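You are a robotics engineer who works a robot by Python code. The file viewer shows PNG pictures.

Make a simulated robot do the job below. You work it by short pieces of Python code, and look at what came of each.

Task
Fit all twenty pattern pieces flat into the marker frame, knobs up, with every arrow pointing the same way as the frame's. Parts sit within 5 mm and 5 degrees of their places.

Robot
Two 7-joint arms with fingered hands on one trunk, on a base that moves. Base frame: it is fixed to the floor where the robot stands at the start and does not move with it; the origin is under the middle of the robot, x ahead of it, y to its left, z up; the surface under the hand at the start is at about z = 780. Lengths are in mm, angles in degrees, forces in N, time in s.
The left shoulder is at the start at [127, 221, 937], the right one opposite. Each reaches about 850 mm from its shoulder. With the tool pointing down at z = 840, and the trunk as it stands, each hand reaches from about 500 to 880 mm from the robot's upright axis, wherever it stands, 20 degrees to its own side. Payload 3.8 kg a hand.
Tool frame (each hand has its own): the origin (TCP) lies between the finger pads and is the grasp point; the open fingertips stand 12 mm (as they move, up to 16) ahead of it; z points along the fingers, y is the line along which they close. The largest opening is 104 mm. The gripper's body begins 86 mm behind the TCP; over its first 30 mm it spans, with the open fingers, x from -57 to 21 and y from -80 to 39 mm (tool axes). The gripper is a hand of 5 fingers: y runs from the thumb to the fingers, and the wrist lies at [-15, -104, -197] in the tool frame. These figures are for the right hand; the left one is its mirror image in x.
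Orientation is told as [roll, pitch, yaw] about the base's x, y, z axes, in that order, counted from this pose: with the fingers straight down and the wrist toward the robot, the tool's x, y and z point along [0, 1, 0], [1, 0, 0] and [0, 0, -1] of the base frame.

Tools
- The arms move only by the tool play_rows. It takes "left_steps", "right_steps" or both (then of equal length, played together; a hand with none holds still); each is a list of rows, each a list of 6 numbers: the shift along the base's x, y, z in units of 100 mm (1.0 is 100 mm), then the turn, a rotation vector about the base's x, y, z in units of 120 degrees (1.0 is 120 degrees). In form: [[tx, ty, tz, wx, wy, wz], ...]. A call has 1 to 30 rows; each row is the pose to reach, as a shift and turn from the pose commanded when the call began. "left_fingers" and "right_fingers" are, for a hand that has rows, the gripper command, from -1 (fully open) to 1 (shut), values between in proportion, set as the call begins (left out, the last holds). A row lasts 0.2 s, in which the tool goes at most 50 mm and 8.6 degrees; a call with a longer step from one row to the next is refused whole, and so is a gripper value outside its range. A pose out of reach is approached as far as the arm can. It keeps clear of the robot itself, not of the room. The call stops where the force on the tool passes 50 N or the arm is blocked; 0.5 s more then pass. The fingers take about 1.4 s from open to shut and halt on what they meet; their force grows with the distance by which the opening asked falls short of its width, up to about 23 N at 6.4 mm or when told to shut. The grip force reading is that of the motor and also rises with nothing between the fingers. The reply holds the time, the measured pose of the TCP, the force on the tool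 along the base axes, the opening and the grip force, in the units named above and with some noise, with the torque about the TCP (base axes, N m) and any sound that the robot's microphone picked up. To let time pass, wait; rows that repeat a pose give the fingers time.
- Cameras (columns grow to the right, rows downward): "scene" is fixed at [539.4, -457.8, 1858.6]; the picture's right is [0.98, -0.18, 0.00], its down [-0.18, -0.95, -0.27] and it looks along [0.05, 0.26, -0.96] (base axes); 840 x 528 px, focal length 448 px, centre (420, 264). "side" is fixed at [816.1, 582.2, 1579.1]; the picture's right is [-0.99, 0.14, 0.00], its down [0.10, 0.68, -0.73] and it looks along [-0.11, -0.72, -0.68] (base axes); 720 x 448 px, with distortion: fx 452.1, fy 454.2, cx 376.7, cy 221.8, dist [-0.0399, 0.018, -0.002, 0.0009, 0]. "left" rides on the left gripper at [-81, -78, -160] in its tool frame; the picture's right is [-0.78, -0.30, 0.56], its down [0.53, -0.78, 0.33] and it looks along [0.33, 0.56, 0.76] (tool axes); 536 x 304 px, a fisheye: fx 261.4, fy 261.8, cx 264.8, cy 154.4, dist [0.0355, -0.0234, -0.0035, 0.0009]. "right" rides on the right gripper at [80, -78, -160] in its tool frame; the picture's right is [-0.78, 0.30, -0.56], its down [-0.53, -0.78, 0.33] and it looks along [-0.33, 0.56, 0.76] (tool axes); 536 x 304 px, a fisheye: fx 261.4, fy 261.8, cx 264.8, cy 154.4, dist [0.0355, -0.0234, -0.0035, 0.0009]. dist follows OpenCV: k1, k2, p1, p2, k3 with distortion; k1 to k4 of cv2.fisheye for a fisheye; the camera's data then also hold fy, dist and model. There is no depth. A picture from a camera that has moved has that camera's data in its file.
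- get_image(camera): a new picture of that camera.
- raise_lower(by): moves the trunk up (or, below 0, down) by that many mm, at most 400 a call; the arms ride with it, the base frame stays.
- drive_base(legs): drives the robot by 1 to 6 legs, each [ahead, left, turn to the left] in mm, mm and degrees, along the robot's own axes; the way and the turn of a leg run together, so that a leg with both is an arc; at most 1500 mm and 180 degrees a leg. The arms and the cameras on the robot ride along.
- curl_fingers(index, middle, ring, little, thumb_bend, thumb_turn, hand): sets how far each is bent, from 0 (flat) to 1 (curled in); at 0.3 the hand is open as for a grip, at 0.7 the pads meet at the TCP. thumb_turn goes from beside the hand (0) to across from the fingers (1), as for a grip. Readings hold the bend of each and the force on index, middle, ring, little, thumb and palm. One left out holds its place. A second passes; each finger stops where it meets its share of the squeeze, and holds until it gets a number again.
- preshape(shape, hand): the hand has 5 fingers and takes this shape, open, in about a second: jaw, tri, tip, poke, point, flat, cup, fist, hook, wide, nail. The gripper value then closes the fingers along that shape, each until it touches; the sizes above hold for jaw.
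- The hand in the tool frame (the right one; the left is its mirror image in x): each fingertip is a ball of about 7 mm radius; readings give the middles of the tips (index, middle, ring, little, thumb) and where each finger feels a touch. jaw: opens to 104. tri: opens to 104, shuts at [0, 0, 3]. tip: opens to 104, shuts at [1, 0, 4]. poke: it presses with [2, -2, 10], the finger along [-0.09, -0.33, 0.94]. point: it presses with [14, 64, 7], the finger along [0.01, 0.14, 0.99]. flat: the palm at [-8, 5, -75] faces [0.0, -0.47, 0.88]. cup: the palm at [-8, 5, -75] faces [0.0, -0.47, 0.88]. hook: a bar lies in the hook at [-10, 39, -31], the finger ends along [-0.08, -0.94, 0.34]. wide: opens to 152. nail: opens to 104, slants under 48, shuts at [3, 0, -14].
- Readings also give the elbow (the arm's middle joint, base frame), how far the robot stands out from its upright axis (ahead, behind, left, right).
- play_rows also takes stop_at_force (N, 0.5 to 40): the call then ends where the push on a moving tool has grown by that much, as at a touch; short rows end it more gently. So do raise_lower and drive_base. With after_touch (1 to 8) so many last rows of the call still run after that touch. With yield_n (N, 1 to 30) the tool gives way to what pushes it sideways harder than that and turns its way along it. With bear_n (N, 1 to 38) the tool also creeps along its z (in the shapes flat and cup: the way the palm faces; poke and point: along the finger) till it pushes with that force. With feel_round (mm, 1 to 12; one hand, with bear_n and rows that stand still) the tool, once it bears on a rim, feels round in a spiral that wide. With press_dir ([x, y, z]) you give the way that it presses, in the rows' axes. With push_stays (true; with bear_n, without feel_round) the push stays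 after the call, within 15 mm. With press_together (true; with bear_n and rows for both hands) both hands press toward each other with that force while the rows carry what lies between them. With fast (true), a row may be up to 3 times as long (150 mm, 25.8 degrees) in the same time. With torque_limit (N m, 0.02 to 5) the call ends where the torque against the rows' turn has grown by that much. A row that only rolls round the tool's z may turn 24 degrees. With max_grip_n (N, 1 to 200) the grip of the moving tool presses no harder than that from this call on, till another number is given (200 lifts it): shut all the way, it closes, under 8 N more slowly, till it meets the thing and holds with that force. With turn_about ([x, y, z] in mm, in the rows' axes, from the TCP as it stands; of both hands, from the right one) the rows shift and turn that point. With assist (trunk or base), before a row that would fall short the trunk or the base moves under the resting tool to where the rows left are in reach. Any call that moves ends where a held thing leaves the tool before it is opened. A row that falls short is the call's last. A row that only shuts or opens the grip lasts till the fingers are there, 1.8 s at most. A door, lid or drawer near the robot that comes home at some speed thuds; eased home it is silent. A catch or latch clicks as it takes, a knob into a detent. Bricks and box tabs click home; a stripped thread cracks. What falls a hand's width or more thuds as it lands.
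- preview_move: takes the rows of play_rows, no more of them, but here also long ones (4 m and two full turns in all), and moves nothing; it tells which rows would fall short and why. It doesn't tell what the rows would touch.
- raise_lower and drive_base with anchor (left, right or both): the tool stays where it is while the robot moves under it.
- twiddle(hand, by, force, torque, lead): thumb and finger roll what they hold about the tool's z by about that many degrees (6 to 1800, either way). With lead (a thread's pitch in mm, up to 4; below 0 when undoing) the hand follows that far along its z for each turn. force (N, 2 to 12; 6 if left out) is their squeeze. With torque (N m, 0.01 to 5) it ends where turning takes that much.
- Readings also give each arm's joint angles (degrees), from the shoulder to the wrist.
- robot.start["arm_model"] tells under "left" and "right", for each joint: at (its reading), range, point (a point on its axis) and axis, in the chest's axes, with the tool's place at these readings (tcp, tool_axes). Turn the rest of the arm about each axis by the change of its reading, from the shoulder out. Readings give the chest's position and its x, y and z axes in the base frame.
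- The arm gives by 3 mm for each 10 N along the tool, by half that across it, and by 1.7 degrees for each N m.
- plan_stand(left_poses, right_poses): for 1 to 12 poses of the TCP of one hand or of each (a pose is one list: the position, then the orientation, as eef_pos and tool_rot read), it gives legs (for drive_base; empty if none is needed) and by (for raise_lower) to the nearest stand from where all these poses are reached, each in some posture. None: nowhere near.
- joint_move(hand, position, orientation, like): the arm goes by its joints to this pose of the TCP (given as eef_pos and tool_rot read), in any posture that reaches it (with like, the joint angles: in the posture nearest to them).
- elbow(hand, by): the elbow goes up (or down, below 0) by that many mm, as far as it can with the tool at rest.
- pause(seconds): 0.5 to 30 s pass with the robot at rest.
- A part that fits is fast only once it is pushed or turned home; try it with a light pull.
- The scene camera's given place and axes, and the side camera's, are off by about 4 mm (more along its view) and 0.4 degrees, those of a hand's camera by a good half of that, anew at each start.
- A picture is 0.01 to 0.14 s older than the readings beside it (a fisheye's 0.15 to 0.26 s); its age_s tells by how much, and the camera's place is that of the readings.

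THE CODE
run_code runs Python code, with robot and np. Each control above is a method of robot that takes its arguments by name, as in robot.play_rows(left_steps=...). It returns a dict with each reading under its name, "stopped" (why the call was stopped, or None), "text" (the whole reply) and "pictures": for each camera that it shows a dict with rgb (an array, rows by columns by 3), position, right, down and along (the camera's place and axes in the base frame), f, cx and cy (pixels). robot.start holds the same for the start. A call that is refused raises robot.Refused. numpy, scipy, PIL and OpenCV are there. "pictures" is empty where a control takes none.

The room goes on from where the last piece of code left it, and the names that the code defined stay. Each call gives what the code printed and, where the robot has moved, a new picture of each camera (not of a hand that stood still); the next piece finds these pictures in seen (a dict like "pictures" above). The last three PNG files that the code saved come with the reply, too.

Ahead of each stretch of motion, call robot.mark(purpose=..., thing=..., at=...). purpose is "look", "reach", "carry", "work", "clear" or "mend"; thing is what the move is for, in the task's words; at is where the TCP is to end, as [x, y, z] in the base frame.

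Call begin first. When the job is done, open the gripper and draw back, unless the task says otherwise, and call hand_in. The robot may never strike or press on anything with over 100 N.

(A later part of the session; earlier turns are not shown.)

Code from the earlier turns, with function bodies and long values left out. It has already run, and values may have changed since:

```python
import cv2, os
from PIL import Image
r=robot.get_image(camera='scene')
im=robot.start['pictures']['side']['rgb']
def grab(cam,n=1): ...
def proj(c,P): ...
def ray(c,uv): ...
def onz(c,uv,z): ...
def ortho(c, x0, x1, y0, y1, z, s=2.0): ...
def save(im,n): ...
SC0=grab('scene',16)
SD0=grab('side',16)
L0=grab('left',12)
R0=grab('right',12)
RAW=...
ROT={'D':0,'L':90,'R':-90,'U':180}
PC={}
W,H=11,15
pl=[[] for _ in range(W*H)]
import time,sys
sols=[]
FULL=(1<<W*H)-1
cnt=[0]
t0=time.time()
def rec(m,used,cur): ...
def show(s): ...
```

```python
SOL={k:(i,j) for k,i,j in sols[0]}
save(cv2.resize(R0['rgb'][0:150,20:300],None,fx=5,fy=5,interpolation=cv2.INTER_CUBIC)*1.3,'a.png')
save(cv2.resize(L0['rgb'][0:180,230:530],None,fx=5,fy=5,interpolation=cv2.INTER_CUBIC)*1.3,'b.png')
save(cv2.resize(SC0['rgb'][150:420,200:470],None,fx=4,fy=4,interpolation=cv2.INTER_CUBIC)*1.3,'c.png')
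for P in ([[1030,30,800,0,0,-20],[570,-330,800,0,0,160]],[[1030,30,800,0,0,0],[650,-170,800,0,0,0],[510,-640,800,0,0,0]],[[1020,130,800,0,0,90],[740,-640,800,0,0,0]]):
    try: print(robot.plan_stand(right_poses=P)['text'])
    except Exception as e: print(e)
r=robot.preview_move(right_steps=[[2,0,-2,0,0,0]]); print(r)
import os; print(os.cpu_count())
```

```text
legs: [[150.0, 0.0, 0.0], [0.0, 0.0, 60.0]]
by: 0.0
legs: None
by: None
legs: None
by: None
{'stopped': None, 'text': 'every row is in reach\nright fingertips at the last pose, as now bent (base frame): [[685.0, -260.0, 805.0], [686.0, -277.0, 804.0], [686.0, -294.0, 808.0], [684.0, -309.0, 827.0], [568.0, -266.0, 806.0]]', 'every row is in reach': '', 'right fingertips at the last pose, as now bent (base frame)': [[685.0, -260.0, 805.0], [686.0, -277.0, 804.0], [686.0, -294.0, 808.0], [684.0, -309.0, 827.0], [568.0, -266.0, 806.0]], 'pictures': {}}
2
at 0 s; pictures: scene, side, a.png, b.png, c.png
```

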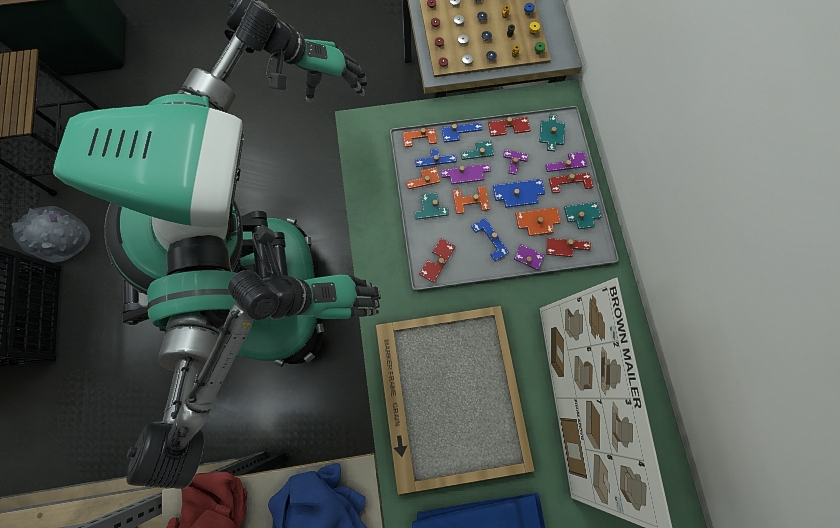

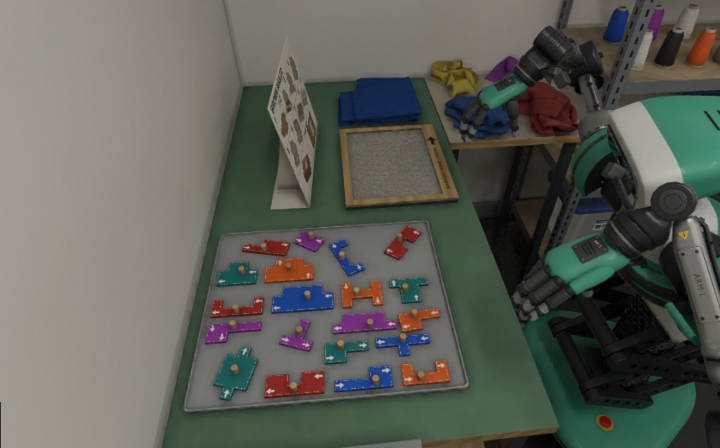

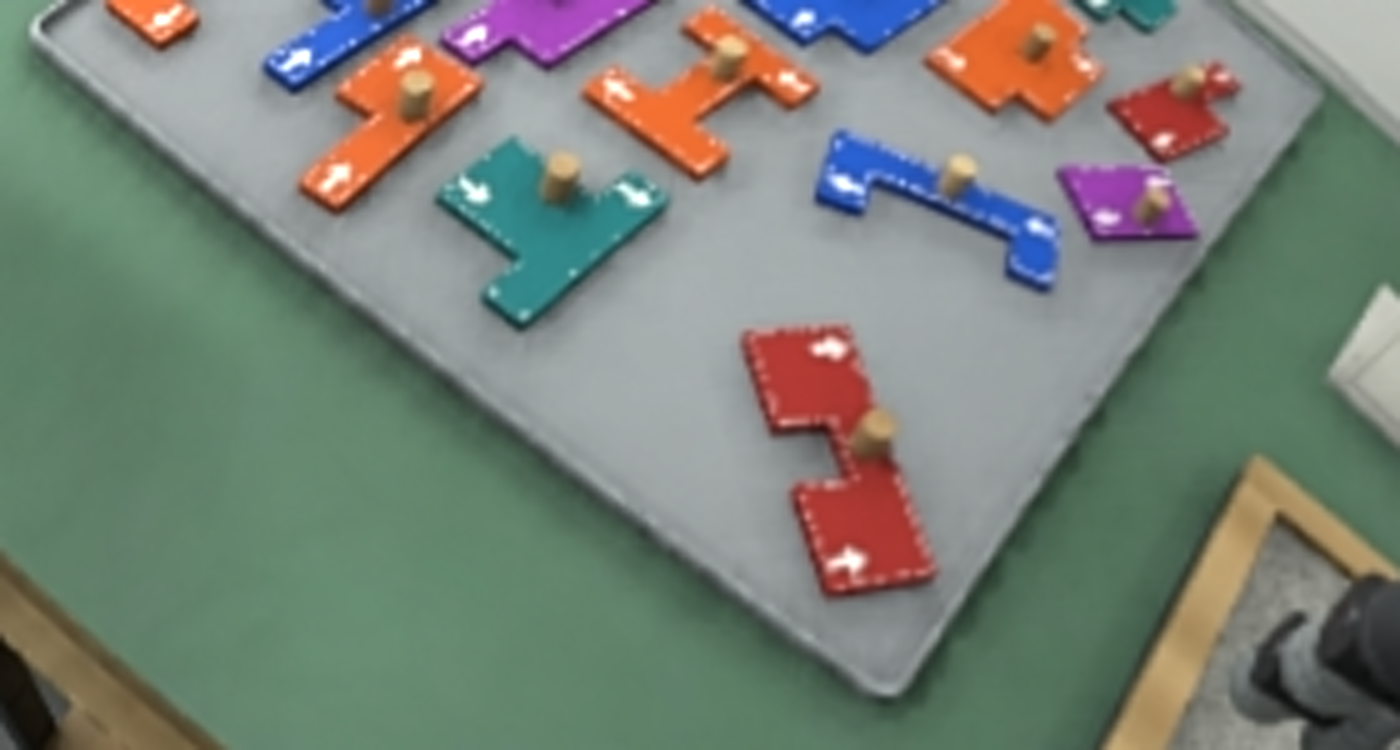

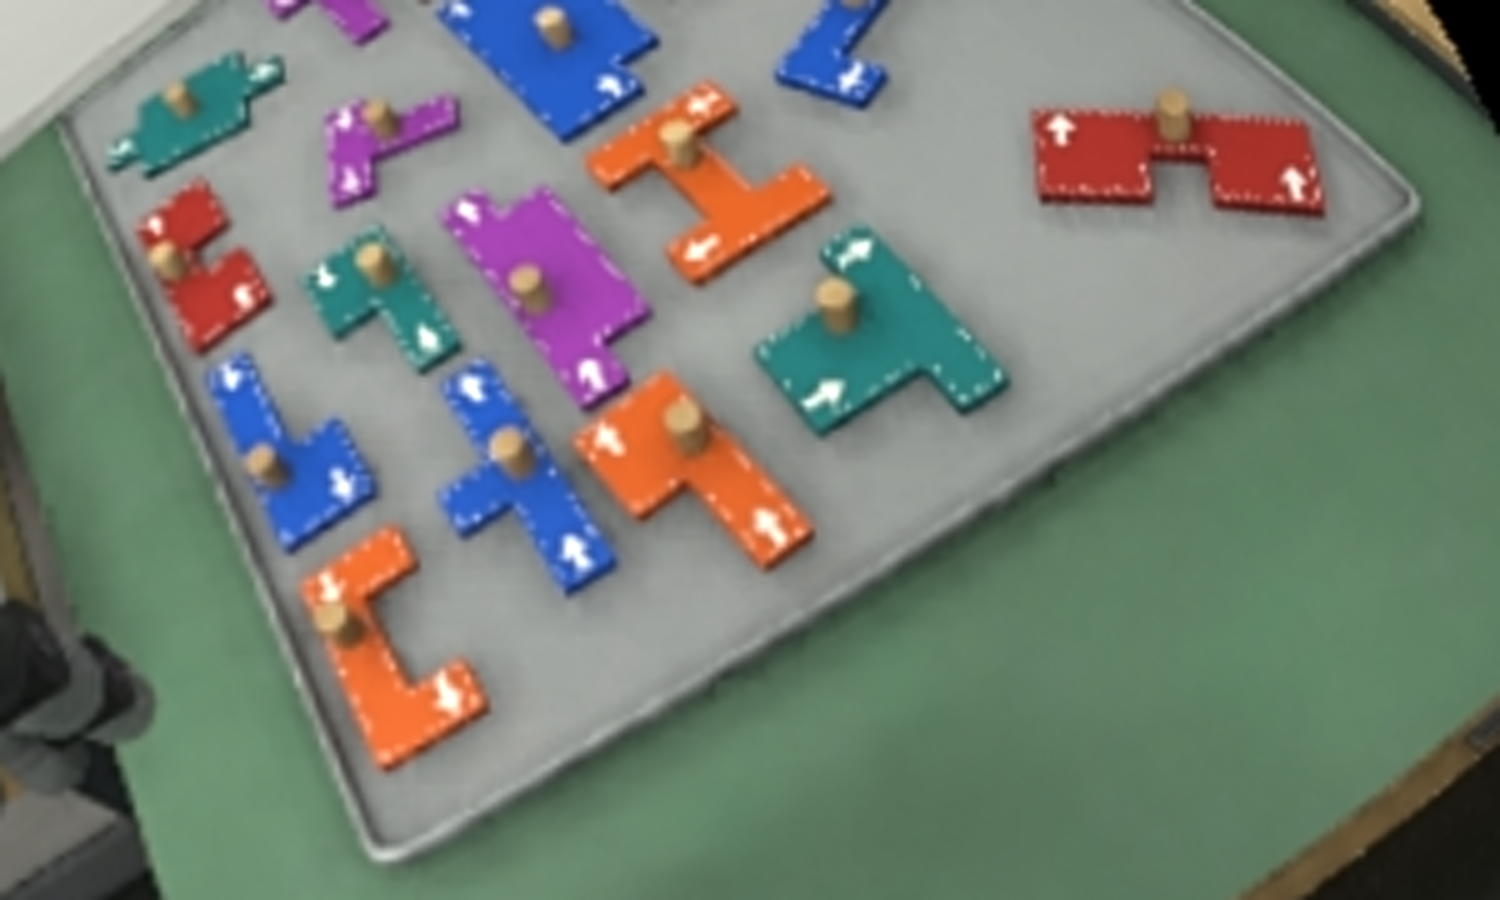

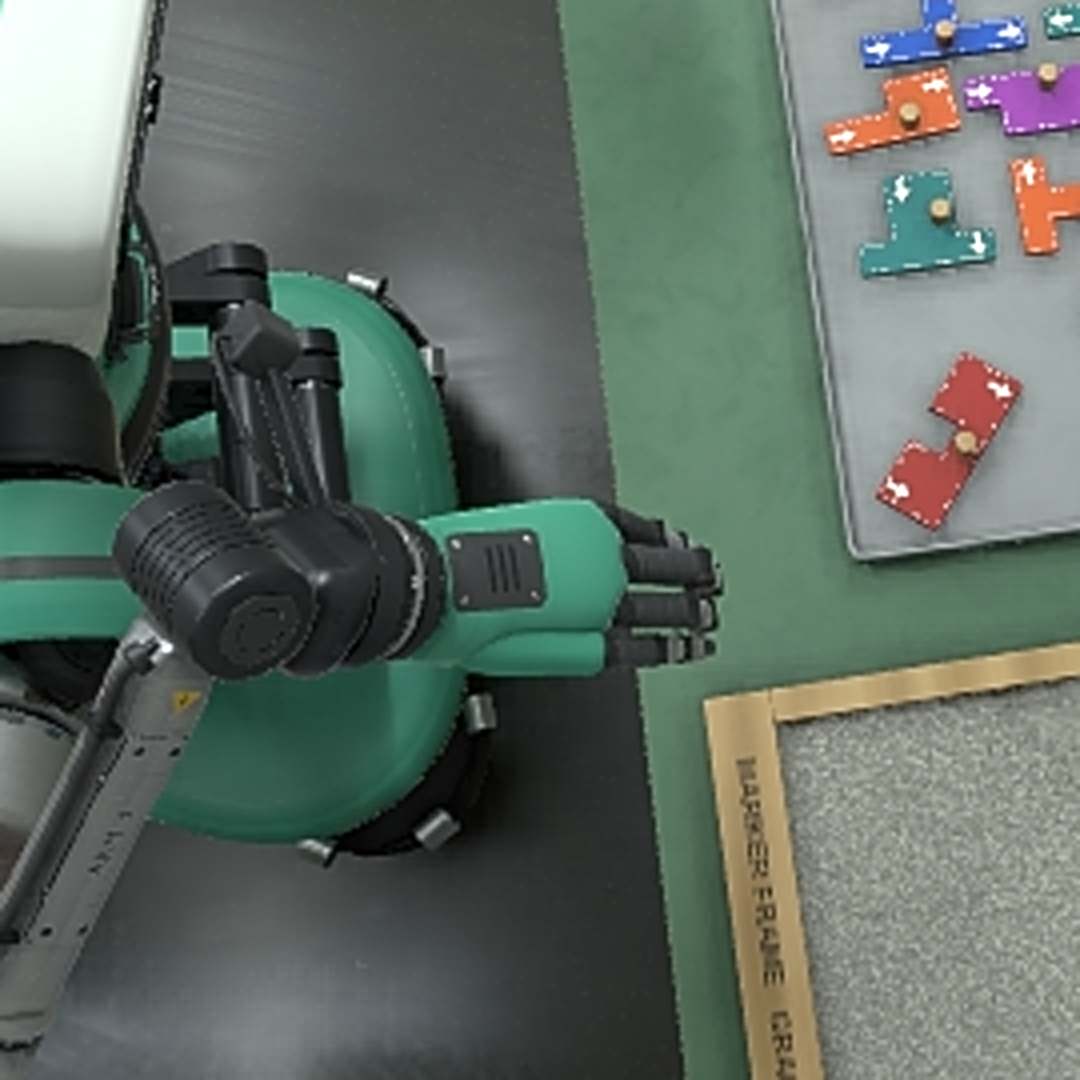

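```python
from scipy.spatial.transform import Rotation as Ro
from scipy.optimize import least_squares
GP=dict(p=22.0,g=0.6,t=5.0,kr=6.5,kh=18.0,dl=2.0,dw=0.9)
def outline(cells):
    S=set(cells); E={}
    for (a,b) in S:
        if (a,b-1) not in S: E[(a,b)]=(a+1,b)
        if (a+1,b) not in S: E[(a+1,b)]=(a+1,b+1)
        if (a,b+1) not in S: E[(a+1,b+1)]=(a,b+1)
        if (a-1,b) not in S: E[(a,b+1)]=(a,b)
    s=min(E); L=[s]
    while E[L[-1]]!=s: L.append(E[L[-1]])
    L=np.array(L,float)-.5; n=len(L)
    keep=[i for i in range(n) if abs((L[i]-L[i-1])[0]*(L[(i+1)%n]-L[i])[1]-(L[i]-L[i-1])[1]*(L[(i+1)%n]-L[i])[0])>.1]
    return L[keep]
def poly(k,g=None,p=None):
    g=GP['g'] if g is None else g; p=GP['p'] if p is None else p
    L=outline(PC[k]['cells'])*p
    d1=L-np.roll(L,1,0); d1/=np.linalg.norm(d1,axis=1,keepdims=True); d2=np.roll(d1,-1,0)
    nl=lambda d:np.stack([-d[:,1],d[:,0]],-1)
    return L+g*(nl(d1)+nl(d2))
RES=0.25; EXT=110
_g=np.arange(-EXT,EXT+RES/2,RES,dtype=np.float32); GX,GY=np.meshgrid(_g,_g)
def sdf_cells(cells):
    # chebyshev signed distance (positive inside), pitch 22
    S=set(cells); din=np.full(GX.shape,1e3,np.float32); dout=din.copy()
    for a in range(-6,7):
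        for b in range(-6,7):
            if (a,b) in S: dout=np.minimum(dout,np.maximum(np.abs(GX-22*a),np.abs(GY-22*b))-11)
            elif any((a+i,b+j) in S for i in(-1,0,1) for j in(-1,0,1)): din=np.minimum(din,np.maximum(np.abs(GX-22*a),np.abs(GY-22*b))-11)
    return np.where(dout>0,-dout,np.maximum(din,0)).astype(np.float32)
def arrowmap(cells,L=8.0,hw=5.0,hl=7.0,sw=1.6):
    A=np.zeros(GX.shape,np.uint8)
    srt=sorted(cells,key=lambda c:(-c[1],c[0]))
    for a,b in (srt[0],srt[-1]):
        P=np.array([[0,-L],[hw,-L+hl],[sw,-L+hl],[sw,L],[-sw,L],[-sw,-L+hl],[-hw,-L+hl]])+[22*a,22*b]
        cv2.fillPoly(A,[np.round((P+EXT)/RES*16).astype(np.int32)],255,shift=4)
    return cv2.GaussianBlur(A.astype(np.float32)/255,(0,0),1.5)
for k,p in PC.items(): p['sdf']=sdf_cells(p['cells']); p['arr']=arrowmap(p['cells'])
def look(M,x,y,bv=-50.): return cv2.remap(M,((x+EXT)/RES).astype(np.float32),((y+EXT)/RES).astype(np.float32),cv2.INTER_LINEAR,borderMode=cv2.BORDER_CONSTANT,borderValue=bv)
def Rz(a):
    a=np.radians(a); return np.array([[np.cos(a),-np.sin(a),0],[np.sin(a),np.cos(a),0],[0,0,1.]])
def camR(c): return np.array([c['right'],c['down'],c['along']]).T
def orthon(M):
    u,_,v=np.linalg.svd(M); return u@v
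def adj(c,d):
    # d: shift (camera axes, mm), turn (camera axes, deg)
    R=orthon(camR(c)); q=dict(c); q['position']=c['position']+R@np.asarray(d[:3]); R2=R@Ro.from_rotvec(np.radians(d[3:6])).as_matrix()
    q['right'],q['down'],q['along']=R2.T; return q
class Patch:
    def __init__(s,c,k,R,T,S=3,mar=4):
        s.k=k; s.S=S; s.ok=False
        P=poly(k); P=np.vstack([P,(P+np.roll(P,1,0))/2]); P3=np.vstack([np.c_[P,np.zeros(len(P))],np.c_[P,np.full(len(P),-GP['t'])],[[7,7,22],[-7,-7,22],[7,-7,22],[-7,7,22]]])
        uv=proj(c,P3@R.T+T); h,w=c['rgb'].shape[:2]
        u0,v0=np.maximum(np.floor(uv.min(0))-mar-2,0).astype(int); u1,v1=np.minimum(np.ceil(uv.max(0))+mar+3,[w,h]).astype(int)
        if u1-u0<8 or v1-v0<8: return
        s.box=(u0,v0,u1,v1); s.img=c['rgb'][v0:v1,u0:u1].astype(np.float32)
        U,V=np.meshgrid(u0+(np.arange((u1-u0)*S)+.5)/S-.5,v0+(np.arange((v1-v0)*S)+.5)/S-.5)
        D=ray(c,np.stack([U,V],-1))@np.linalg.inv(camR(c).T); s.D=D.reshape(U.shape+(3,)).astype(np.float32); s.ok=True
        s.px=np.linalg.norm(T-c['position'])/c['f']
    def layers(s,c,R,T,gp,sig):
        # piece frame: origin on the top face at the knob
        M=(R.T@camR(c)).astype(np.float32); o=(R.T@(c['position']-T)).astype(np.float32); D=s.D@M.T
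        ax=D[...,0]/D[...,2]; ay=D[...,1]/D[...,2]; w=s.px/s.S*1.3; sc=22.0/gp['p']
        pl=lambda z:(o[0]+ax*(z-o[2]),o[1]+ay*(z-o[2]))
        st=lambda d:np.clip(d/w+.5,0,1)
        P=PC[s.k]; x,y=pl(0.); d=look(P['sdf'],x*sc,y*sc)/sc-gp['g']; top=st(d)
        ds=d
        for z in(-gp['t']/2,-gp['t']):
            xx,yy=pl(z); db=look(P['sdf'],xx*sc,yy*sc)/sc-gp['g']; ds=np.maximum(ds,db)
        sil=st(ds); dash=st(d-gp['dl']+gp['dw']/2)-st(d-gp['dl']-gp['dw']/2)
        if 'dashm' in P: dash=dash*look(P['dashm'],x*sc,y*sc,0.)
        arr=look(P['arr'],x*sc,y*sc,0.)
        zz=np.clip(-(x*ax+y*ay)/(ax*ax+ay*ay+1e-9),0,gp['kh']); kn=st(gp['kr']-np.hypot(x+ax*zz,y+ay*zz))
        kt=st(gp['kr']-np.hypot(x+ax*gp['kh'],y+ay*gp['kh'])); nk=1-kn
        shad=np.exp(np.minimum(db,0)/4.0)*(1-sil)
        Ls=np.stack([(1-sil)*nk,shad*nk,(sil-top)*nk,top*nk,dash*nk,arr*nk,kn-kt,kt,top*nk*np.exp(-np.maximum(np.hypot(x,y)-gp['kr'],0)/5)],-1).astype(np.float32)
        u0,v0,u1,v1=s.box
        Ls=Ls.reshape(v1-v0,s.S,u1-u0,s.S,-1).mean((1,3))
        s.ds=ds.reshape(v1-v0,s.S,u1-u0,s.S).mean((1,3)); s.kn=Ls[...,6]+Ls[...,7]
        return cv2.GaussianBlur(Ls,(7,7),sig) if sig>0.2 else Ls
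    def setmask(s,out=2.5,extra=None):
        m=(s.ds>-out*s.px)|(cv2.dilate(s.kn,np.ones((3,3)))>.05)
        if extra is not None: m&=extra
        s.m=m; s.w=np.ones(m.sum(),np.float32)
    def res(s,Ls):
        A=Ls[s.m].astype(float)*s.w[:,None]; b=s.img[s.m]*s.w[:,None]
        s.col=np.linalg.solve(A.T@A+1e-3*np.eye(A.shape[1]),A.T@b); return (b-A@s.col)
def fit2d(c,k,x0,z,sig,S=3,it=6,free=(0,1,2),ret=False):
    x=np.array(x0,float); f=lambda x:(Rz(x[2]),np.array([x[0],x[1],z]))
    pa=Patch(c,k,*f(x),S=S)
    if not pa.ok: return None
    for i in range(it):
        Ls=pa.layers(c,*f(x),GP,sig); pa.setmask(); r=pa.res(Ls)
        e=np.linalg.norm(r,axis=1); pa.w=1/np.sqrt(1+(e/40)**2); r=pa.res(Ls).ravel()
        J=np.stack([(pa.res(pa.layers(c,*f(x+np.eye(3)[j]*.2),GP,sig)).ravel()-r)/.2 for j in range(3)],1)
        dx=-np.linalg.lstsq(J,r,rcond=None)[0]; x+=np.clip(dx,-3,3)
        if np.abs(dx).max()<.03: break
    return (x,np.sqrt((r**2).mean()),pa) if ret else (x,np.sqrt((r**2).mean()))
t0=time.time(); F={}
for k,p in PC.items():
    a=fit2d(SC0,k,[*p['xy'],p['th']],786,.5,it=12)
    b=fit2d(SD0,k,a[0]+[5.5,-13.5,0],786,.7,it=12)
    F[k]=(a[0],b[0]); print(k,a[0].round(1),round(a[1],1),b[0].round(1),round(b[1],1),(b[0]-a[0]).round(1))
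print(time.time()-t0)
```

```text
1 [669.6 195.1 -92.5] 10.8 [675.4 182.2 -93.1] 6.8 [  5.8 -12.8  -0.6]
2 [753.8 191.1 -92.5] 10.7 [760.2 178.  -93.1] 7.7 [  6.4 -13.2  -0.6]
3 [903.7 184.4  87.5] 10.7 [910.7 170.3  87.1] 6.7 [  6.9 -14.1  -0.4]
4 [1014.1  133.8  -18.1] 9.2 [1021.3  119.3  -18.4] 6.2 [  7.2 -14.5  -0.4]
5 [687.9 109.7  87.4] 10.8 [693.   96.5  87.1] 8.2 [  5.1 -13.2  -0.3]
6 [811.5 108.2 -92.7] 9.6 [817.7  94.3 -92.8] 6.7 [  6.3 -14.   -0.1]
7 [ 891.8   64.7 -113.1] 11.0 [ 897.7   50.2 -113.5] 6.7 [  5.9 -14.5  -0.4]
8 [1025.7   31.9 -182.6] 10.4 [1032.3   17.  -182.9] 6.6 [  6.6 -14.9  -0.3]
9 [653.8  55.6  92.7] 10.2 [658.7  42.5  92.6] 7.2 [  4.9 -13.   -0. ]
10 [748.1  66.6  87.6] 9.0 [753.4  52.9  87. ] 6.3 [  5.2 -13.6  -0.5]
11 [660.4 -14.1  -2.5] 9.3 [664.6 -27.4  -2.7] 6.2 [  4.2 -13.3  -0.2]
12 [ 766.5  -18.9 -182.6] 9.1 [ 771.4  -32.7 -182.8] 6.6 [  4.9 -13.7  -0.1]
13 [872.7 -23.5  87.5] 8.7 [878.  -38.2  87.1] 6.0 [  5.3 -14.7  -0.4]
14 [1023.6   -8.    87.5] 10.5 [1030.1  -23.8   87.1] 6.8 [  6.5 -15.8  -0.4]
15 [ 646.3 -168.7   48.8] 9.5 [ 649.  -182.9   48.2] 6.4 [  2.8 -14.2  -0.6]
16 [ 789.7 -128.5 -159.4] 10.3 [ 793.5 -143.1 -159.6] 6.6 [  3.8 -14.6  -0.2]
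17 [ 912.9 -109.8   -2.6] 8.5 [ 918.1 -124.8   -2.8] 5.4 [  5.2 -14.9  -0.2]
18 [1018.8 -114.5   87.4] 9.1 [1024.7 -130.6   87. ] 6.2 [  5.9 -16.1  -0.3]
19 [ 858.9 -205.  -127.2] 10.7 [ 862.9 -220.5 -127.2] 6.7 [  4.  -15.5  -0. ]
20 [ 971.5 -181.  -106.1] 9.6 [ 976.9 -197.5 -106.5] 6.4 [  5.4 -16.5  -0.4]
7.906933784484863
at 0 s; pictures: none, as the robot has not moved
```

```python
def vis(c,k,x,z,m=3):
    P=poly(k); uv=proj(c,np.c_[P,np.zeros(len(P))]@Rz(x[2]).T+[x[0],x[1],z]); h,w=c['rgb'].shape[:2]
    return (uv.min(0)>m).all() and (uv.max(0)<[w-m,h-m]).all()
FH={}
for nm,c in(('L',L0),('R',R0)):
    for k in PC:
        x0=(F[k][0]*.6+F[k][1]*.4)
        if vis(c,k,x0,786):
            a=fit2d(c,k,x0,786,.6,it=15); FH[nm,k]=a[0]; print(nm,k,a[0].round(1),round(a[1],1),(a[0]-F[k][0]).round(1))
def fitgp(c,items,names,sig,steps,it=4):
    gp=dict(GP); gp['sig']=sig
    pas=[]
    for k,R,T in items:
        pa=Patch(c,k,R,T); pa.layers(c,R,T,gp,sig); pa.setmask(); pas.append(pa)
    def rr(gp): return np.concatenate([pa.res(pa.layers(c,R,T,gp,gp['sig'])).ravel() for pa,(k,R,T) in zip(pas,items)])
    for i in range(it):
        r=rr(gp); J=np.stack([(rr({**gp,n:gp[n]+h})-r)/h for n,h in zip(names,steps)],1)
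        d=-np.linalg.lstsq(J,r,rcond=None)[0]
        for n,v in zip(names,d): gp[n]+=np.clip(v,-2,2)
    return {n:round(gp[n],2) for n in names},np.sqrt((r**2).mean())
names=['p','g','t','kr','kh','dl','sig']; steps=[.05,.1,.2,.1,.3,.1,.03]
print(fitgp(SC0,[(k,Rz(F[k][0][2]),np.r_[F[k][0][:2],786]) for k in PC],names,.5,steps))
print(fitgp(SD0,[(k,Rz(F[k][1][2]),np.r_[F[k][1][:2],786]) for k in PC],names,.7,steps))
for nm,c in(('L',L0),('R',R0)):
    print(fitgp(c,[(k,Rz(x[2]),np.r_[x[:2],786]) for (n,k),x in FH.items() if n==nm],names,.6,steps))
```

```text
L 1 [683.7 190.3 -92.4] 8.3 [14.2 -4.8  0.1]
L 2 [768.7 186.5 -92.2] 8.6 [14.9 -4.6  0.2]
L 3 [920.3 179.9  87.7] 8.0 [16.6 -4.5  0.2]
L 4 [1030.5  128.2  -18.1] 8.5 [16.4 -5.6 -0.1]
L 5 [701.9 104.6  87.5] 9.0 [14.  -5.1  0.1]
L 6 [826.9 103.2 -92.3] 8.2 [15.4 -5.   0.4]
L 7 [ 907.8   59.2 -113.3] 7.8 [16.  -5.5 -0.1]
L 9 [667.7  50.8  92.9] 7.7 [13.9 -4.8  0.2]
L 10 [762.5  61.4  87.2] 6.8 [14.4 -5.1 -0.3]
L 11 [674.1 -19.3  -2.7] 7.3 [13.8 -5.2 -0.2]
L 12 [ 780.5  -23.7 -182.5] 8.6 [14.  -4.8  0.1]
L 15 [ 658.8 -174.    48.8] 9.0 [12.5 -5.3  0. ]
R 9 [664.8  53.1  92.4] 9.5 [11.1 -2.4 -0.3]
R 11 [671.1 -16.9  -2.5] 7.4 [10.8 -2.8  0. ]
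R 15 [ 655.6 -172.4   48.4] 8.3 [ 9.3 -3.7 -0.4]
R 16 [ 799.9 -132.5 -160.1] 8.8 [10.2 -4.  -0.7]
R 19 [ 868.7 -209.3 -127.5] 8.8 [ 9.8 -4.4 -0.3]
R 20 [ 981.9 -185.9 -106.5] 7.5 [10.4 -4.9 -0.3]
({'p': np.float64(22.03), 'g': np.float64(0.77), 't': np.float64(5.89), 'kr': np.float64(6.27), 'kh': np.float64(15.84), 'dl': np.float64(1.73), 'sig': np.float64(0.22)}, np.float64(14.502425849191221))
({'p': np.float64(22.14), 'g': np.float64(0.5), 't': np.float64(5.39), 'kr': np.float64(6.43), 'kh': np.float64(15.68), 'dl': np.float64(2.08), 'sig': np.float64(0.61)}, np.float64(7.556378574461613))
({'p': np.float64(22.11), 'g': np.float64(0.39), 't': np.float64(4.28), 'kr': np.float64(6.52), 'kh': np.float64(16.11), 'dl': np.float64(2.11), 'sig': np.float64(0.73)}, np.float64(9.557685662630302))
({'p': np.float64(22.09), 'g': np.float64(0.54), 't': np.float64(5.38), 'kr': np.float64(6.53), 'kh': np.float64(15.88), 'dl': np.float64(1.9), 'sig': np.float64(0.66)}, np.float64(10.294685022175846))
at 0 s; pictures: none, as the robot has not moved
```

```python
GP.update(kh=16.0,g=0.55,t=5.0)
CAM={'SC':SC0,'SD':SD0,'L':L0,'R':R0}; SIG={'SC':.3,'SD':.6,'L':.7,'R':.66}
OB={}
for k in PC:
    OB['SC',k]=fit2d(SC0,k,F[k][0],786,.3)[0]; OB['SD',k]=fit2d(SD0,k,F[k][1],786,.6)[0]
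for (n,k),x in FH.items(): OB[n,k]=fit2d(CAM[n],k,x,786,SIG[n])[0]
def pts(k,x,z):
    P=poly(k); return np.c_[P,np.zeros(len(P))]@Rz(x[2]).T+[x[0],x[1],z]
UV={(n,k):proj(CAM[n],pts(k,x,786)) for (n,k),x in OB.items()}
ks=list(PC); cn=list(CAM)
def resBA(v):
    cs={n:adj(CAM[n],v[6*i:6*i+6]) for i,n in enumerate(cn)}; z=v[24]; X=v[25:].reshape(-1,3); r=[]
    for (n,k),uv in UV.items(): r.append(((proj(cs[n],pts(k,X[k-1],z))-uv)/.12/np.sqrt(len(uv)/2)).ravel())
    for i,n in enumerate(cn):
        s=1 if n in('SC','SD') else .55
        r.append(v[6*i:6*i+6]/(np.array([2.5,2.5,5,.3,.3,.3])*s))
    r.append([(z-787)/5])
    return np.concatenate(r)
v0=np.r_[np.zeros(24),786,np.concatenate([F[k][0] for k in ks])]
o=least_squares(resBA,v0); v=o.x; print(o.cost,len(o.fun)); print(v[:24].reshape(4,6).round(2),v[24]); 
C=np.linalg.inv(o.jac.T@o.jac); print(np.sqrt(np.diag(C))[24:28])
DC={n:v[6*i:6*i+6] for i,n in enumerate(cn)}; ZT=v[24]
for k in ks: PC[k]['x']=v[25:].reshape(-1,3)[k-1].copy(); print(k,PC[k]['x'].round(1))
SC1=adj(SC0,DC['SC']); SD1=adj(SD0,DC['SD'])
save(np.hstack([ortho(SC1,430,800,-710,-270,790,2)*1.2,ortho(SD1,430,800,-710,-270,790,2)*1.4,ortho(adj(R0,DC['R']),430,800,-710,-270,790,2)*1.4]),'c.png')
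```

```text
35.52231685158739 917
[[ 3.12  0.96 -4.72 -0.12  0.36  0.15]
 [-2.41  3.46 -5.75 -0.12 -0.14 -0.14]
 [-0.27  1.35 -1.95 -0.07  0.14  0.12]
 [ 0.81  0.96  0.08  0.05  0.17 -0.09]] 787.0863341517486
[1.27847557 1.10650932 1.07912949 0.18024365]
1 [680.3 189.8 -92.7]
2 [764.9 185.8 -92.6]
3 [915.4 178.8  87.4]
4 [1026.2  128.   -18.2]
5 [698.4 104.2  87.3]
6 [822.7 102.6 -92.6]
7 [ 903.    58.7 -113.3]
8 [1037.5   25.9 -182.7]
9 [664.1  50.4  92.7]
10 [758.7  61.   87.2]
11 [670.4 -19.5  -2.6]
12 [ 776.9  -24.5 -182.6]
13 [883.5 -29.5  87.4]
14 [1035.3  -14.5   87.3]
15 [ 655.4 -174.5   48.5]
16 [ 799.6 -134.5 -159.6]
17 [ 923.8 -115.9   -2.7]
18 [1030.3 -121.1   87.2]
19 [ 869.1 -211.3 -127.3]
20 [ 982.6 -187.8 -106.4]
at 0 s; pictures: none, as the robot has not moved
```

```python
R1=adj(R0,DC['R'])
save(np.hstack([ortho(SC1,430,800,-710,-270,795,1.6)*1.2,ortho(SD1,430,800,-710,-270,795,1.6)*1.4,ortho(R1,430,800,-710,-270,795,1.6)*1.4]),'c2.png')
save(cv2.resize(SD0['rgb'][20:230,250:480],None,fx=5,fy=5,interpolation=cv2.INTER_CUBIC)*1.4,'b2.png')
save(cv2.resize(SC0['rgb'][270:528,350:690],None,fx=4,fy=4,interpolation=cv2.INTER_CUBIC)*1.2,'a2.png')
```

```text
at 0 s; pictures: c2.png, b2.png, a2.png
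```

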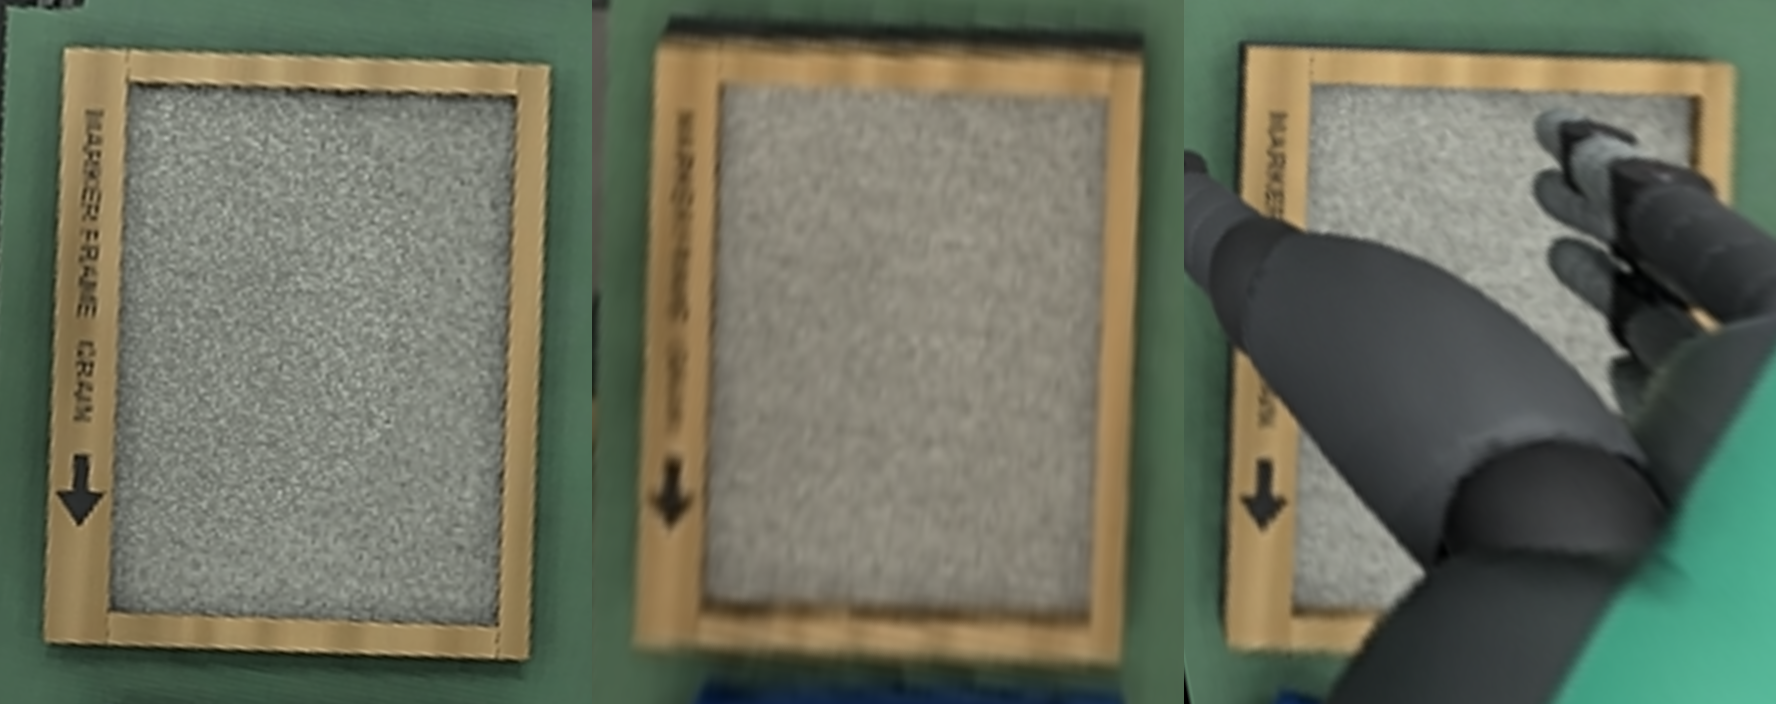

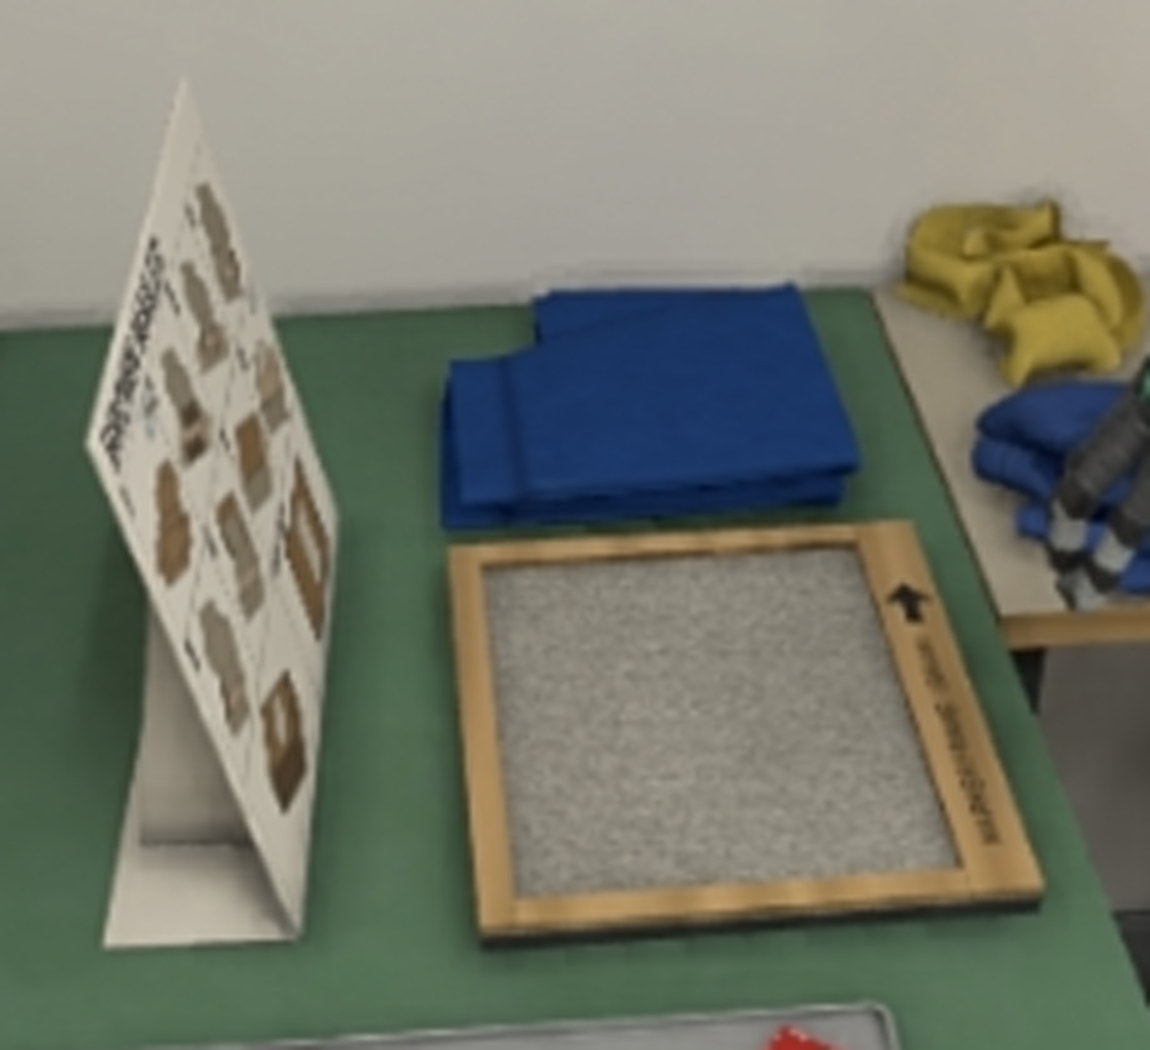

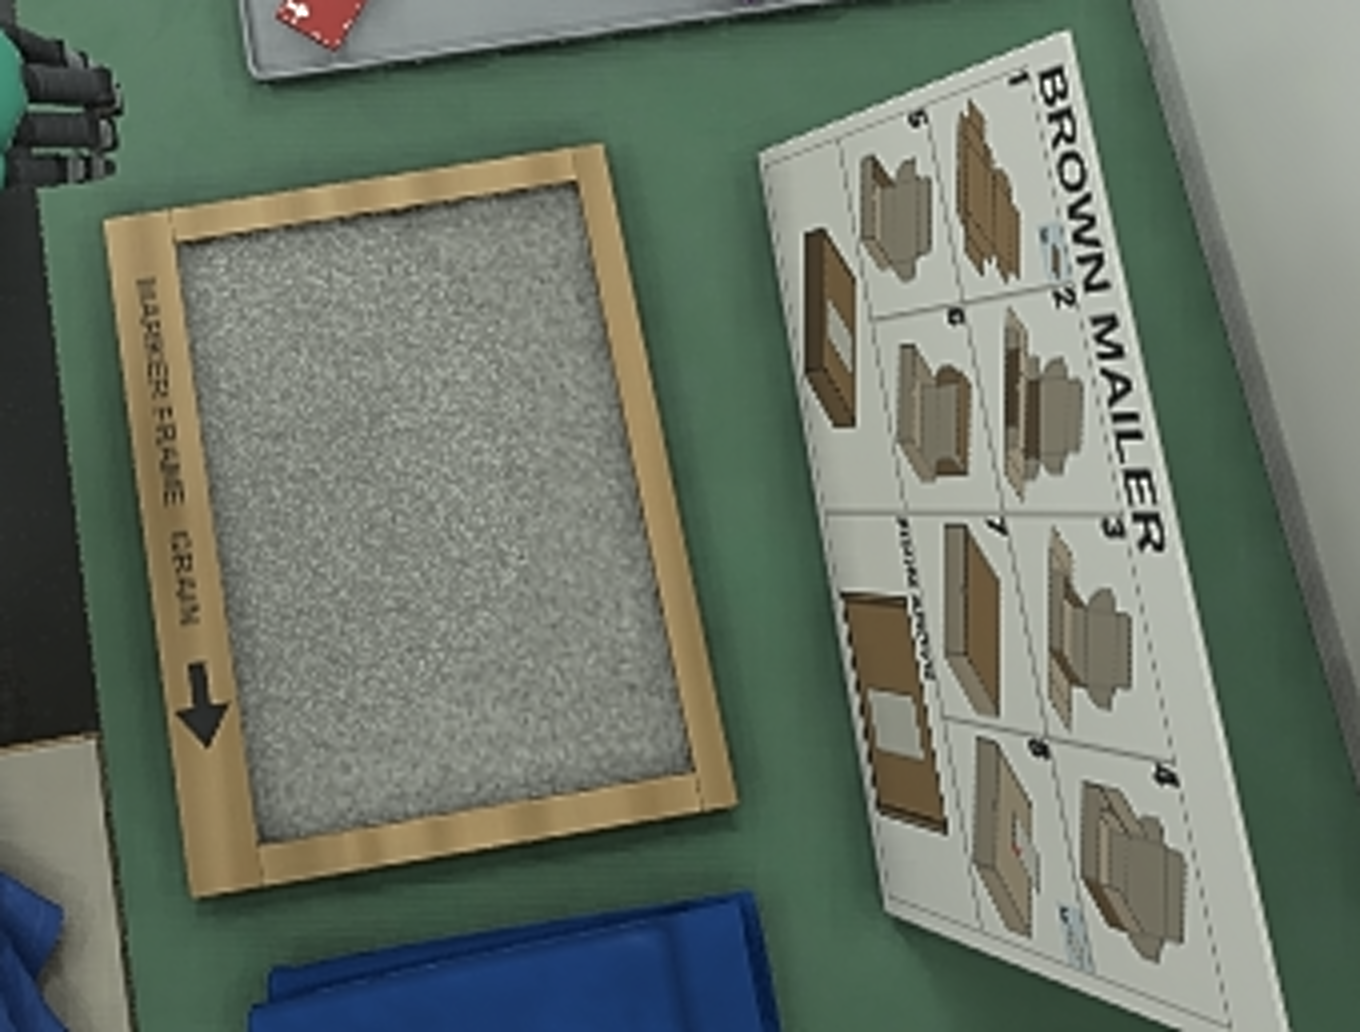

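```python
def tri(cs,uvs):
    A=np.zeros((3,3)); b=np.zeros(3)
    for c,uv in zip(cs,uvs):
        d=ray(c,uv)[0]; M=np.eye(3)-np.outer(d,d); A+=M; b+=M@c['position']
    return np.linalg.solve(A,b)
print('sign top near',tri([SC1,SD1],[(617.5,278),(267.4,108.6)]).round())
print('sign bottom near',tri([SC1,SD1],[(540,309),(310,207)]).round())
print('sign bottom far',tri([SC1,SD1],[(571,498),(317.5,124)]).round())
print('side table corner',tri([SC1,SD1],[(374,454),(450.5,143)]).round())
print('table corner',tri([SC1,SD1],[(335,111),(558,428)]).round())
print('table edge',onz(SC1,[(360,318),(374,454)],780).round())
print('side table edge',onz(SC1,[(200,474),(165,480)],780).round())
print('base front',onz(SC1,[(315,280),(308,355)],250).round())
print('wall',onz(SC1,[(582,100),(632,270)],780).round())
for a,b in(((376.3,324.3),(458,197)),((500.5,305.8),(346,206)),((534,470.8),(339.5,129.3)),((398,494),(432.3,124))):
    print('frame',tri([SC1,SD1],[a,b]).round(1))
AM=robot.start['arm_model']
def rotm(ax,a):
    K=np.array([[0,-ax[2],ax[1]],[ax[2],0,-ax[0]],[-ax[1],ax[0],0]]); return np.eye(3)+np.sin(a)*K+(1-np.cos(a))*K@K
class Arm:
    def __init__(s,h):
        m=AM[h]; s.at=np.array(m['at']); s.rg=np.array(m['range']); s.P=np.array(m['point']); s.A=np.array(m['axis']); s.A/=np.linalg.norm(s.A,axis=1,keepdims=True)
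        s.tcp=np.array(m['tcp']); s.T=orthon(np.array(m['tool_axes']).T)
    def fk(s,q):
        R=np.eye(3); t=np.zeros(3); Ps=[]; As=[]
        for i in range(7):
            Ps.append(R@s.P[i]+t); As.append(R@s.A[i]); Ri=rotm(s.A[i],np.radians(q[i]-s.at[i]))
            t=R@(s.P[i]-Ri@s.P[i])+t; R=R@Ri
        return R@s.tcp+t,R@s.T,np.array(Ps),np.array(As)
    def ik(s,p,R,q0,it=60,mar=3):
        q=np.array(q0,float); lo=s.rg[:,0]+mar; hi=s.rg[:,1]-mar
        for i in range(it):
            x,Rx,Ps,As=s.fk(q); e=np.r_[p-x,200*Ro.from_matrix(R@Rx.T).as_rotvec()]
            if np.linalg.norm(e)<.5: return q,0.
            J=np.vstack([np.cross(As,x-Ps).T,200*As.T]); w=np.ones(7)
            for _ in range(3):
                Jw=J*w; dq=w*(Jw.T@np.linalg.solve(Jw@Jw.T+100*np.eye(6),e)); bad=((q>=hi)&(dq>0))|((q<=lo)&(dq<0))
                if not bad.any(): break
                w[bad]=0
            dq=np.degrees(dq); dq*=min(1,20/np.abs(dq).max()); q=np.clip(q+dq,lo,hi)
        return q,np.linalg.norm(e)
ARM={h:Arm(h) for h in('left','right')}
T0=np.array([[0,1,0],[1,0,0],[0,0,-1.]])
def toolR(rpy): return Ro.from_euler('xyz',rpy,degrees=True).as_matrix()@T0
CP=np.array(robot.start['chest position']); CR=orthon(np.array(robot.start['chest axes']).T)
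for h in ARM:
    x,R,Ps,As=ARM[h].fk(ARM[h].at); print(h,(CR@x+CP).round(1),(Ps@CR.T+CP).round(0),(As@CR.T).round(2))
```

```text
sign top near [ 934. -341. 1073.]
sign bottom near [ 869. -335.  779.]
sign bottom far [ 829. -755.  777.]
side table corner [ 417. -584.  775.]
table corner [455. 312. 771.]
table edge [[ 435. -275.  780.]
 [ 419. -584.  780.]]
side table edge [[  34. -552.  780.]
 [ -42. -549.  780.]]
base front [[ 242.  -14.  250.]
 [ 183. -280.  250.]]
wall [[1138.  213.  780.]
 [1122. -283.  780.]]
frame [ 472.2 -299.7  795.4]
frame [ 773.8 -311.3  791.2]
frame [ 759.8 -682.4  794.5]
frame [ 456.9 -670.9  795. ]
left [ 477.3  189.8 1006. ] [[ 126.  152.  937.]
 [ 126.  221.  937.]
 [ 178.  292.  945.]
 [ 311.  444.  985.]
 [ 346.  377. 1064.]
 [ 373.  205. 1203.]
 [ 406.  205. 1159.]] [[ 0.   -1.    0.  ]
 [-0.15  0.    0.99]
 [-0.59 -0.81 -0.09]
 [ 0.66 -0.41 -0.63]
 [-0.12  0.77 -0.62]
 [-0.68 -0.52 -0.51]
 [-0.6  -0.    0.8 ]]
right [ 426.1 -266.1 1008.7] [[ 126. -152.  937.]
 [ 126. -221.  937.]
 [ 115. -302.  968.]
 [ 108. -486. 1062.]
 [ 182. -434. 1122.]
 [ 322. -281. 1206.]
 [ 355. -281. 1162.]] [[ 0.   -1.    0.  ]
 [-0.94  0.   -0.35]
 [-0.13 -0.92  0.36]
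 [-0.73  0.34  0.6 ]
 [ 0.63  0.68  0.37]
 [ 0.55 -0.73  0.41]
 [ 0.6   0.   -0.8 ]]
at 0 s; pictures: none, as the robot has not moved
```

```python
def rotb(ax,a):
    K=np.array([[0,-ax[2],ax[1]],[ax[2],0,-ax[0]],[-ax[1],ax[0],0]]); return np.eye(3)+np.sin(a)[:,None,None]*K+(1-np.cos(a))[:,None,None]*(K@K)
def fkb(s,q):
    n=len(q); R=np.tile(np.eye(3),(n,1,1)); t=np.zeros((n,3)); Ps=[];As=[]
    for i in range(7):
        Ps.append(R@s.P[i]+t); As.append(R@s.A[i]); Ri=rotb(s.A[i],np.radians(q[:,i]-s.at[i]))
        t=np.einsum('nij,nj->ni',R,s.P[i]-Ri@s.P[i])+t; R=R@Ri
    return R@s.tcp+t,R@s.T,np.stack(Ps,1),np.stack(As,1)
def ikb(s,p,R,q0,it=40,mar=3):
    q=q0.copy(); lo=s.rg[:,0]+mar; hi=s.rg[:,1]-mar; q=np.clip(q,lo,hi)
    for i in range(it):
        x,Rx,Ps,As=fkb(s,q); e=np.c_[p-x,200*Ro.from_matrix(R@Rx.transpose(0,2,1)).as_rotvec()]
        J=np.concatenate([np.cross(As,x[:,None]-Ps),200*As],2).transpose(0,2,1); w=np.ones(q.shape)
        for _ in range(2):
            Jw=J*w[:,None]; dq=np.einsum('nij,ni->nj',Jw,np.linalg.solve(Jw@Jw.transpose(0,2,1)+200*np.eye(6),e[...,None])[...,0])
            w[((q>=hi)&(dq>0))|((q<=lo)&(dq<0))]=0
        dq=np.degrees(dq); dq*=np.minimum(1,25/(np.abs(dq).max(1,keepdims=True)+1e-9)); q=np.clip(q+dq,lo,hi)
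    return q,np.linalg.norm(e,axis=1),Ps
print(np.linalg.norm(ARM['right'].P[3]-ARM['right'].P[1]),np.linalg.norm(ARM['right'].P[5]-ARM['right'].P[3]))
# wrist distance vs elbow angle
for e in(2,10,20,30,45,60,90,120,144):
    q=ARM['right'].at.copy(); q[3]=e; x,R,Ps,As=ARM['right'].fk(q); print(e,np.linalg.norm(Ps[5]-Ps[1]).round())
def sweep(h,cp,cr,P,z=797):
    # follow yaw both ways from the outward direction, from several postures
    s=ARM[h]; P=np.c_[P,np.full(len(P),z)]; p=(P-cp)@cr; sh=cr@s.P[1]+cp; y0=np.degrees(np.arctan2(P[:,1]-sh[1],P[:,0]-sh[0])); n=len(P)
    Rf=lambda y:cr.T@Ro.from_euler('z',y[:,None],degrees=True).as_matrix()@T0
    q,e,_=ikb(s,p,Rf(y0),np.tile(s.at,(n,1)),60); ok0=e<2; out=[]
    for sg in(-1,1):
        qq=q.copy(); ok=ok0.copy(); lim=y0.copy()
        for d in range(10,220,10):
            qq,e,_=ikb(s,p,Rf(y0+sg*d),qq,12); ok&=e<2; lim[ok]=(y0+sg*d)[ok]
        out.append(np.where(ok0,lim,np.nan))
    return np.array(out).T,q
xs=np.arange(300,951,100); ys=np.arange(400,-701,-100); G=np.array([(x,y) for y in ys for x in xs],float)
for dz in(0,150):
    o,q=sweep('right',CP+[0,0,dz],CR,G); print('dz',dz,xs)
    for j,y in enumerate(ys): print('%5d'%y,' '.join('%5.0f:%4.0f'%tuple(o[j*len(xs)+i]) for i in range(len(xs))))
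```

```text
293.56384314148767 329.2919221602619
2 621.0
10 623.0
20 621.0
30 614.0
45 596.0
60 567.0
90 481.0
120 363.0
144 250.0
dz 0 [300 400 500 600 700 800 900]
  400   nan: nan   nan: nan   nan: nan   nan: nan   nan: nan   nan: nan   nan: nan
  300   nan: nan   nan: nan   nan: nan   nan: nan   nan: nan   nan: nan   nan: nan
  200   nan: nan   nan: nan   nan: nan   nan: nan   nan: nan   nan: nan   nan: nan
  100   nan: nan   nan: nan   nan: nan   nan: nan   nan: nan   nan: nan   nan: nan
    0   nan: nan   nan: nan    21: 111   nan: nan   nan: nan   nan: nan   nan: nan
 -100   nan: nan   nan: nan   -42: 148   -26: 104    12:  52   nan: nan   nan: nan
 -200   nan: nan   nan: nan  -107: 203   -77: 133   -38:  82   nan: nan   nan: nan
 -300   nan: nan   nan: nan  -122: 198  -109: 141   -78:  82   -17:  13   nan: nan
 -400   nan: nan   nan: nan  -136: 164  -141: 129   -97:  63   -35:   5   nan: nan
 -500   nan: nan   -86: 104  -117: 123  -150:  90   -96:  34   nan: nan   nan: nan
 -600  -105:  75  -104:  76  -145:  85  -139:  41   -83:   7   nan: nan   nan: nan
 -700  -120:  50  -120:  60  -152:  28  -105:  -5   nan: nan   nan: nan   nan: nan
dz 150 [300 400 500 600 700 800 900]
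  400   nan: nan   nan: nan   nan: nan   nan: nan   nan: nan   nan: nan   nan: nan
  300   nan: nan   nan: nan   nan: nan   nan: nan   nan: nan   nan: nan   nan: nan
  200   nan: nan   nan: nan   nan: nan   nan: nan   nan: nan   nan: nan   nan: nan
  100   nan: nan   nan: nan   nan: nan   nan: nan   nan: nan   nan: nan   nan: nan
    0   nan: nan    29: 129    31: 101   nan: nan   nan: nan   nan: nan   nan: nan
 -100   nan: nan   nan: nan   -32: 148   -16: 104   nan: nan   nan: nan   nan: nan
 -200   nan: nan   nan: nan   -97: 213   -67: 123   -28:  72   nan: nan   nan: nan
 -300   nan: nan   nan: nan  -112: 198  -119:  11   -68:  72   nan: nan   nan: nan
 -400   nan: nan   nan: nan  -136: 184  -161: 159   -87:  53   -15:  -5   nan: nan
 -500   nan: nan  -186: 164  -157: 163  -160:  80  -106:  34   nan: nan   nan: nan
 -600  -175: 145  -174: 146  -195:  85  -129:  41   -83:  -3   nan: nan   nan: nan
 -700  -240:  90  -190:  50  -142:  28  -105:  -5   nan: nan   nan: nan   nan: nan
at 0 s; pictures: none, as the robot has not moved
```

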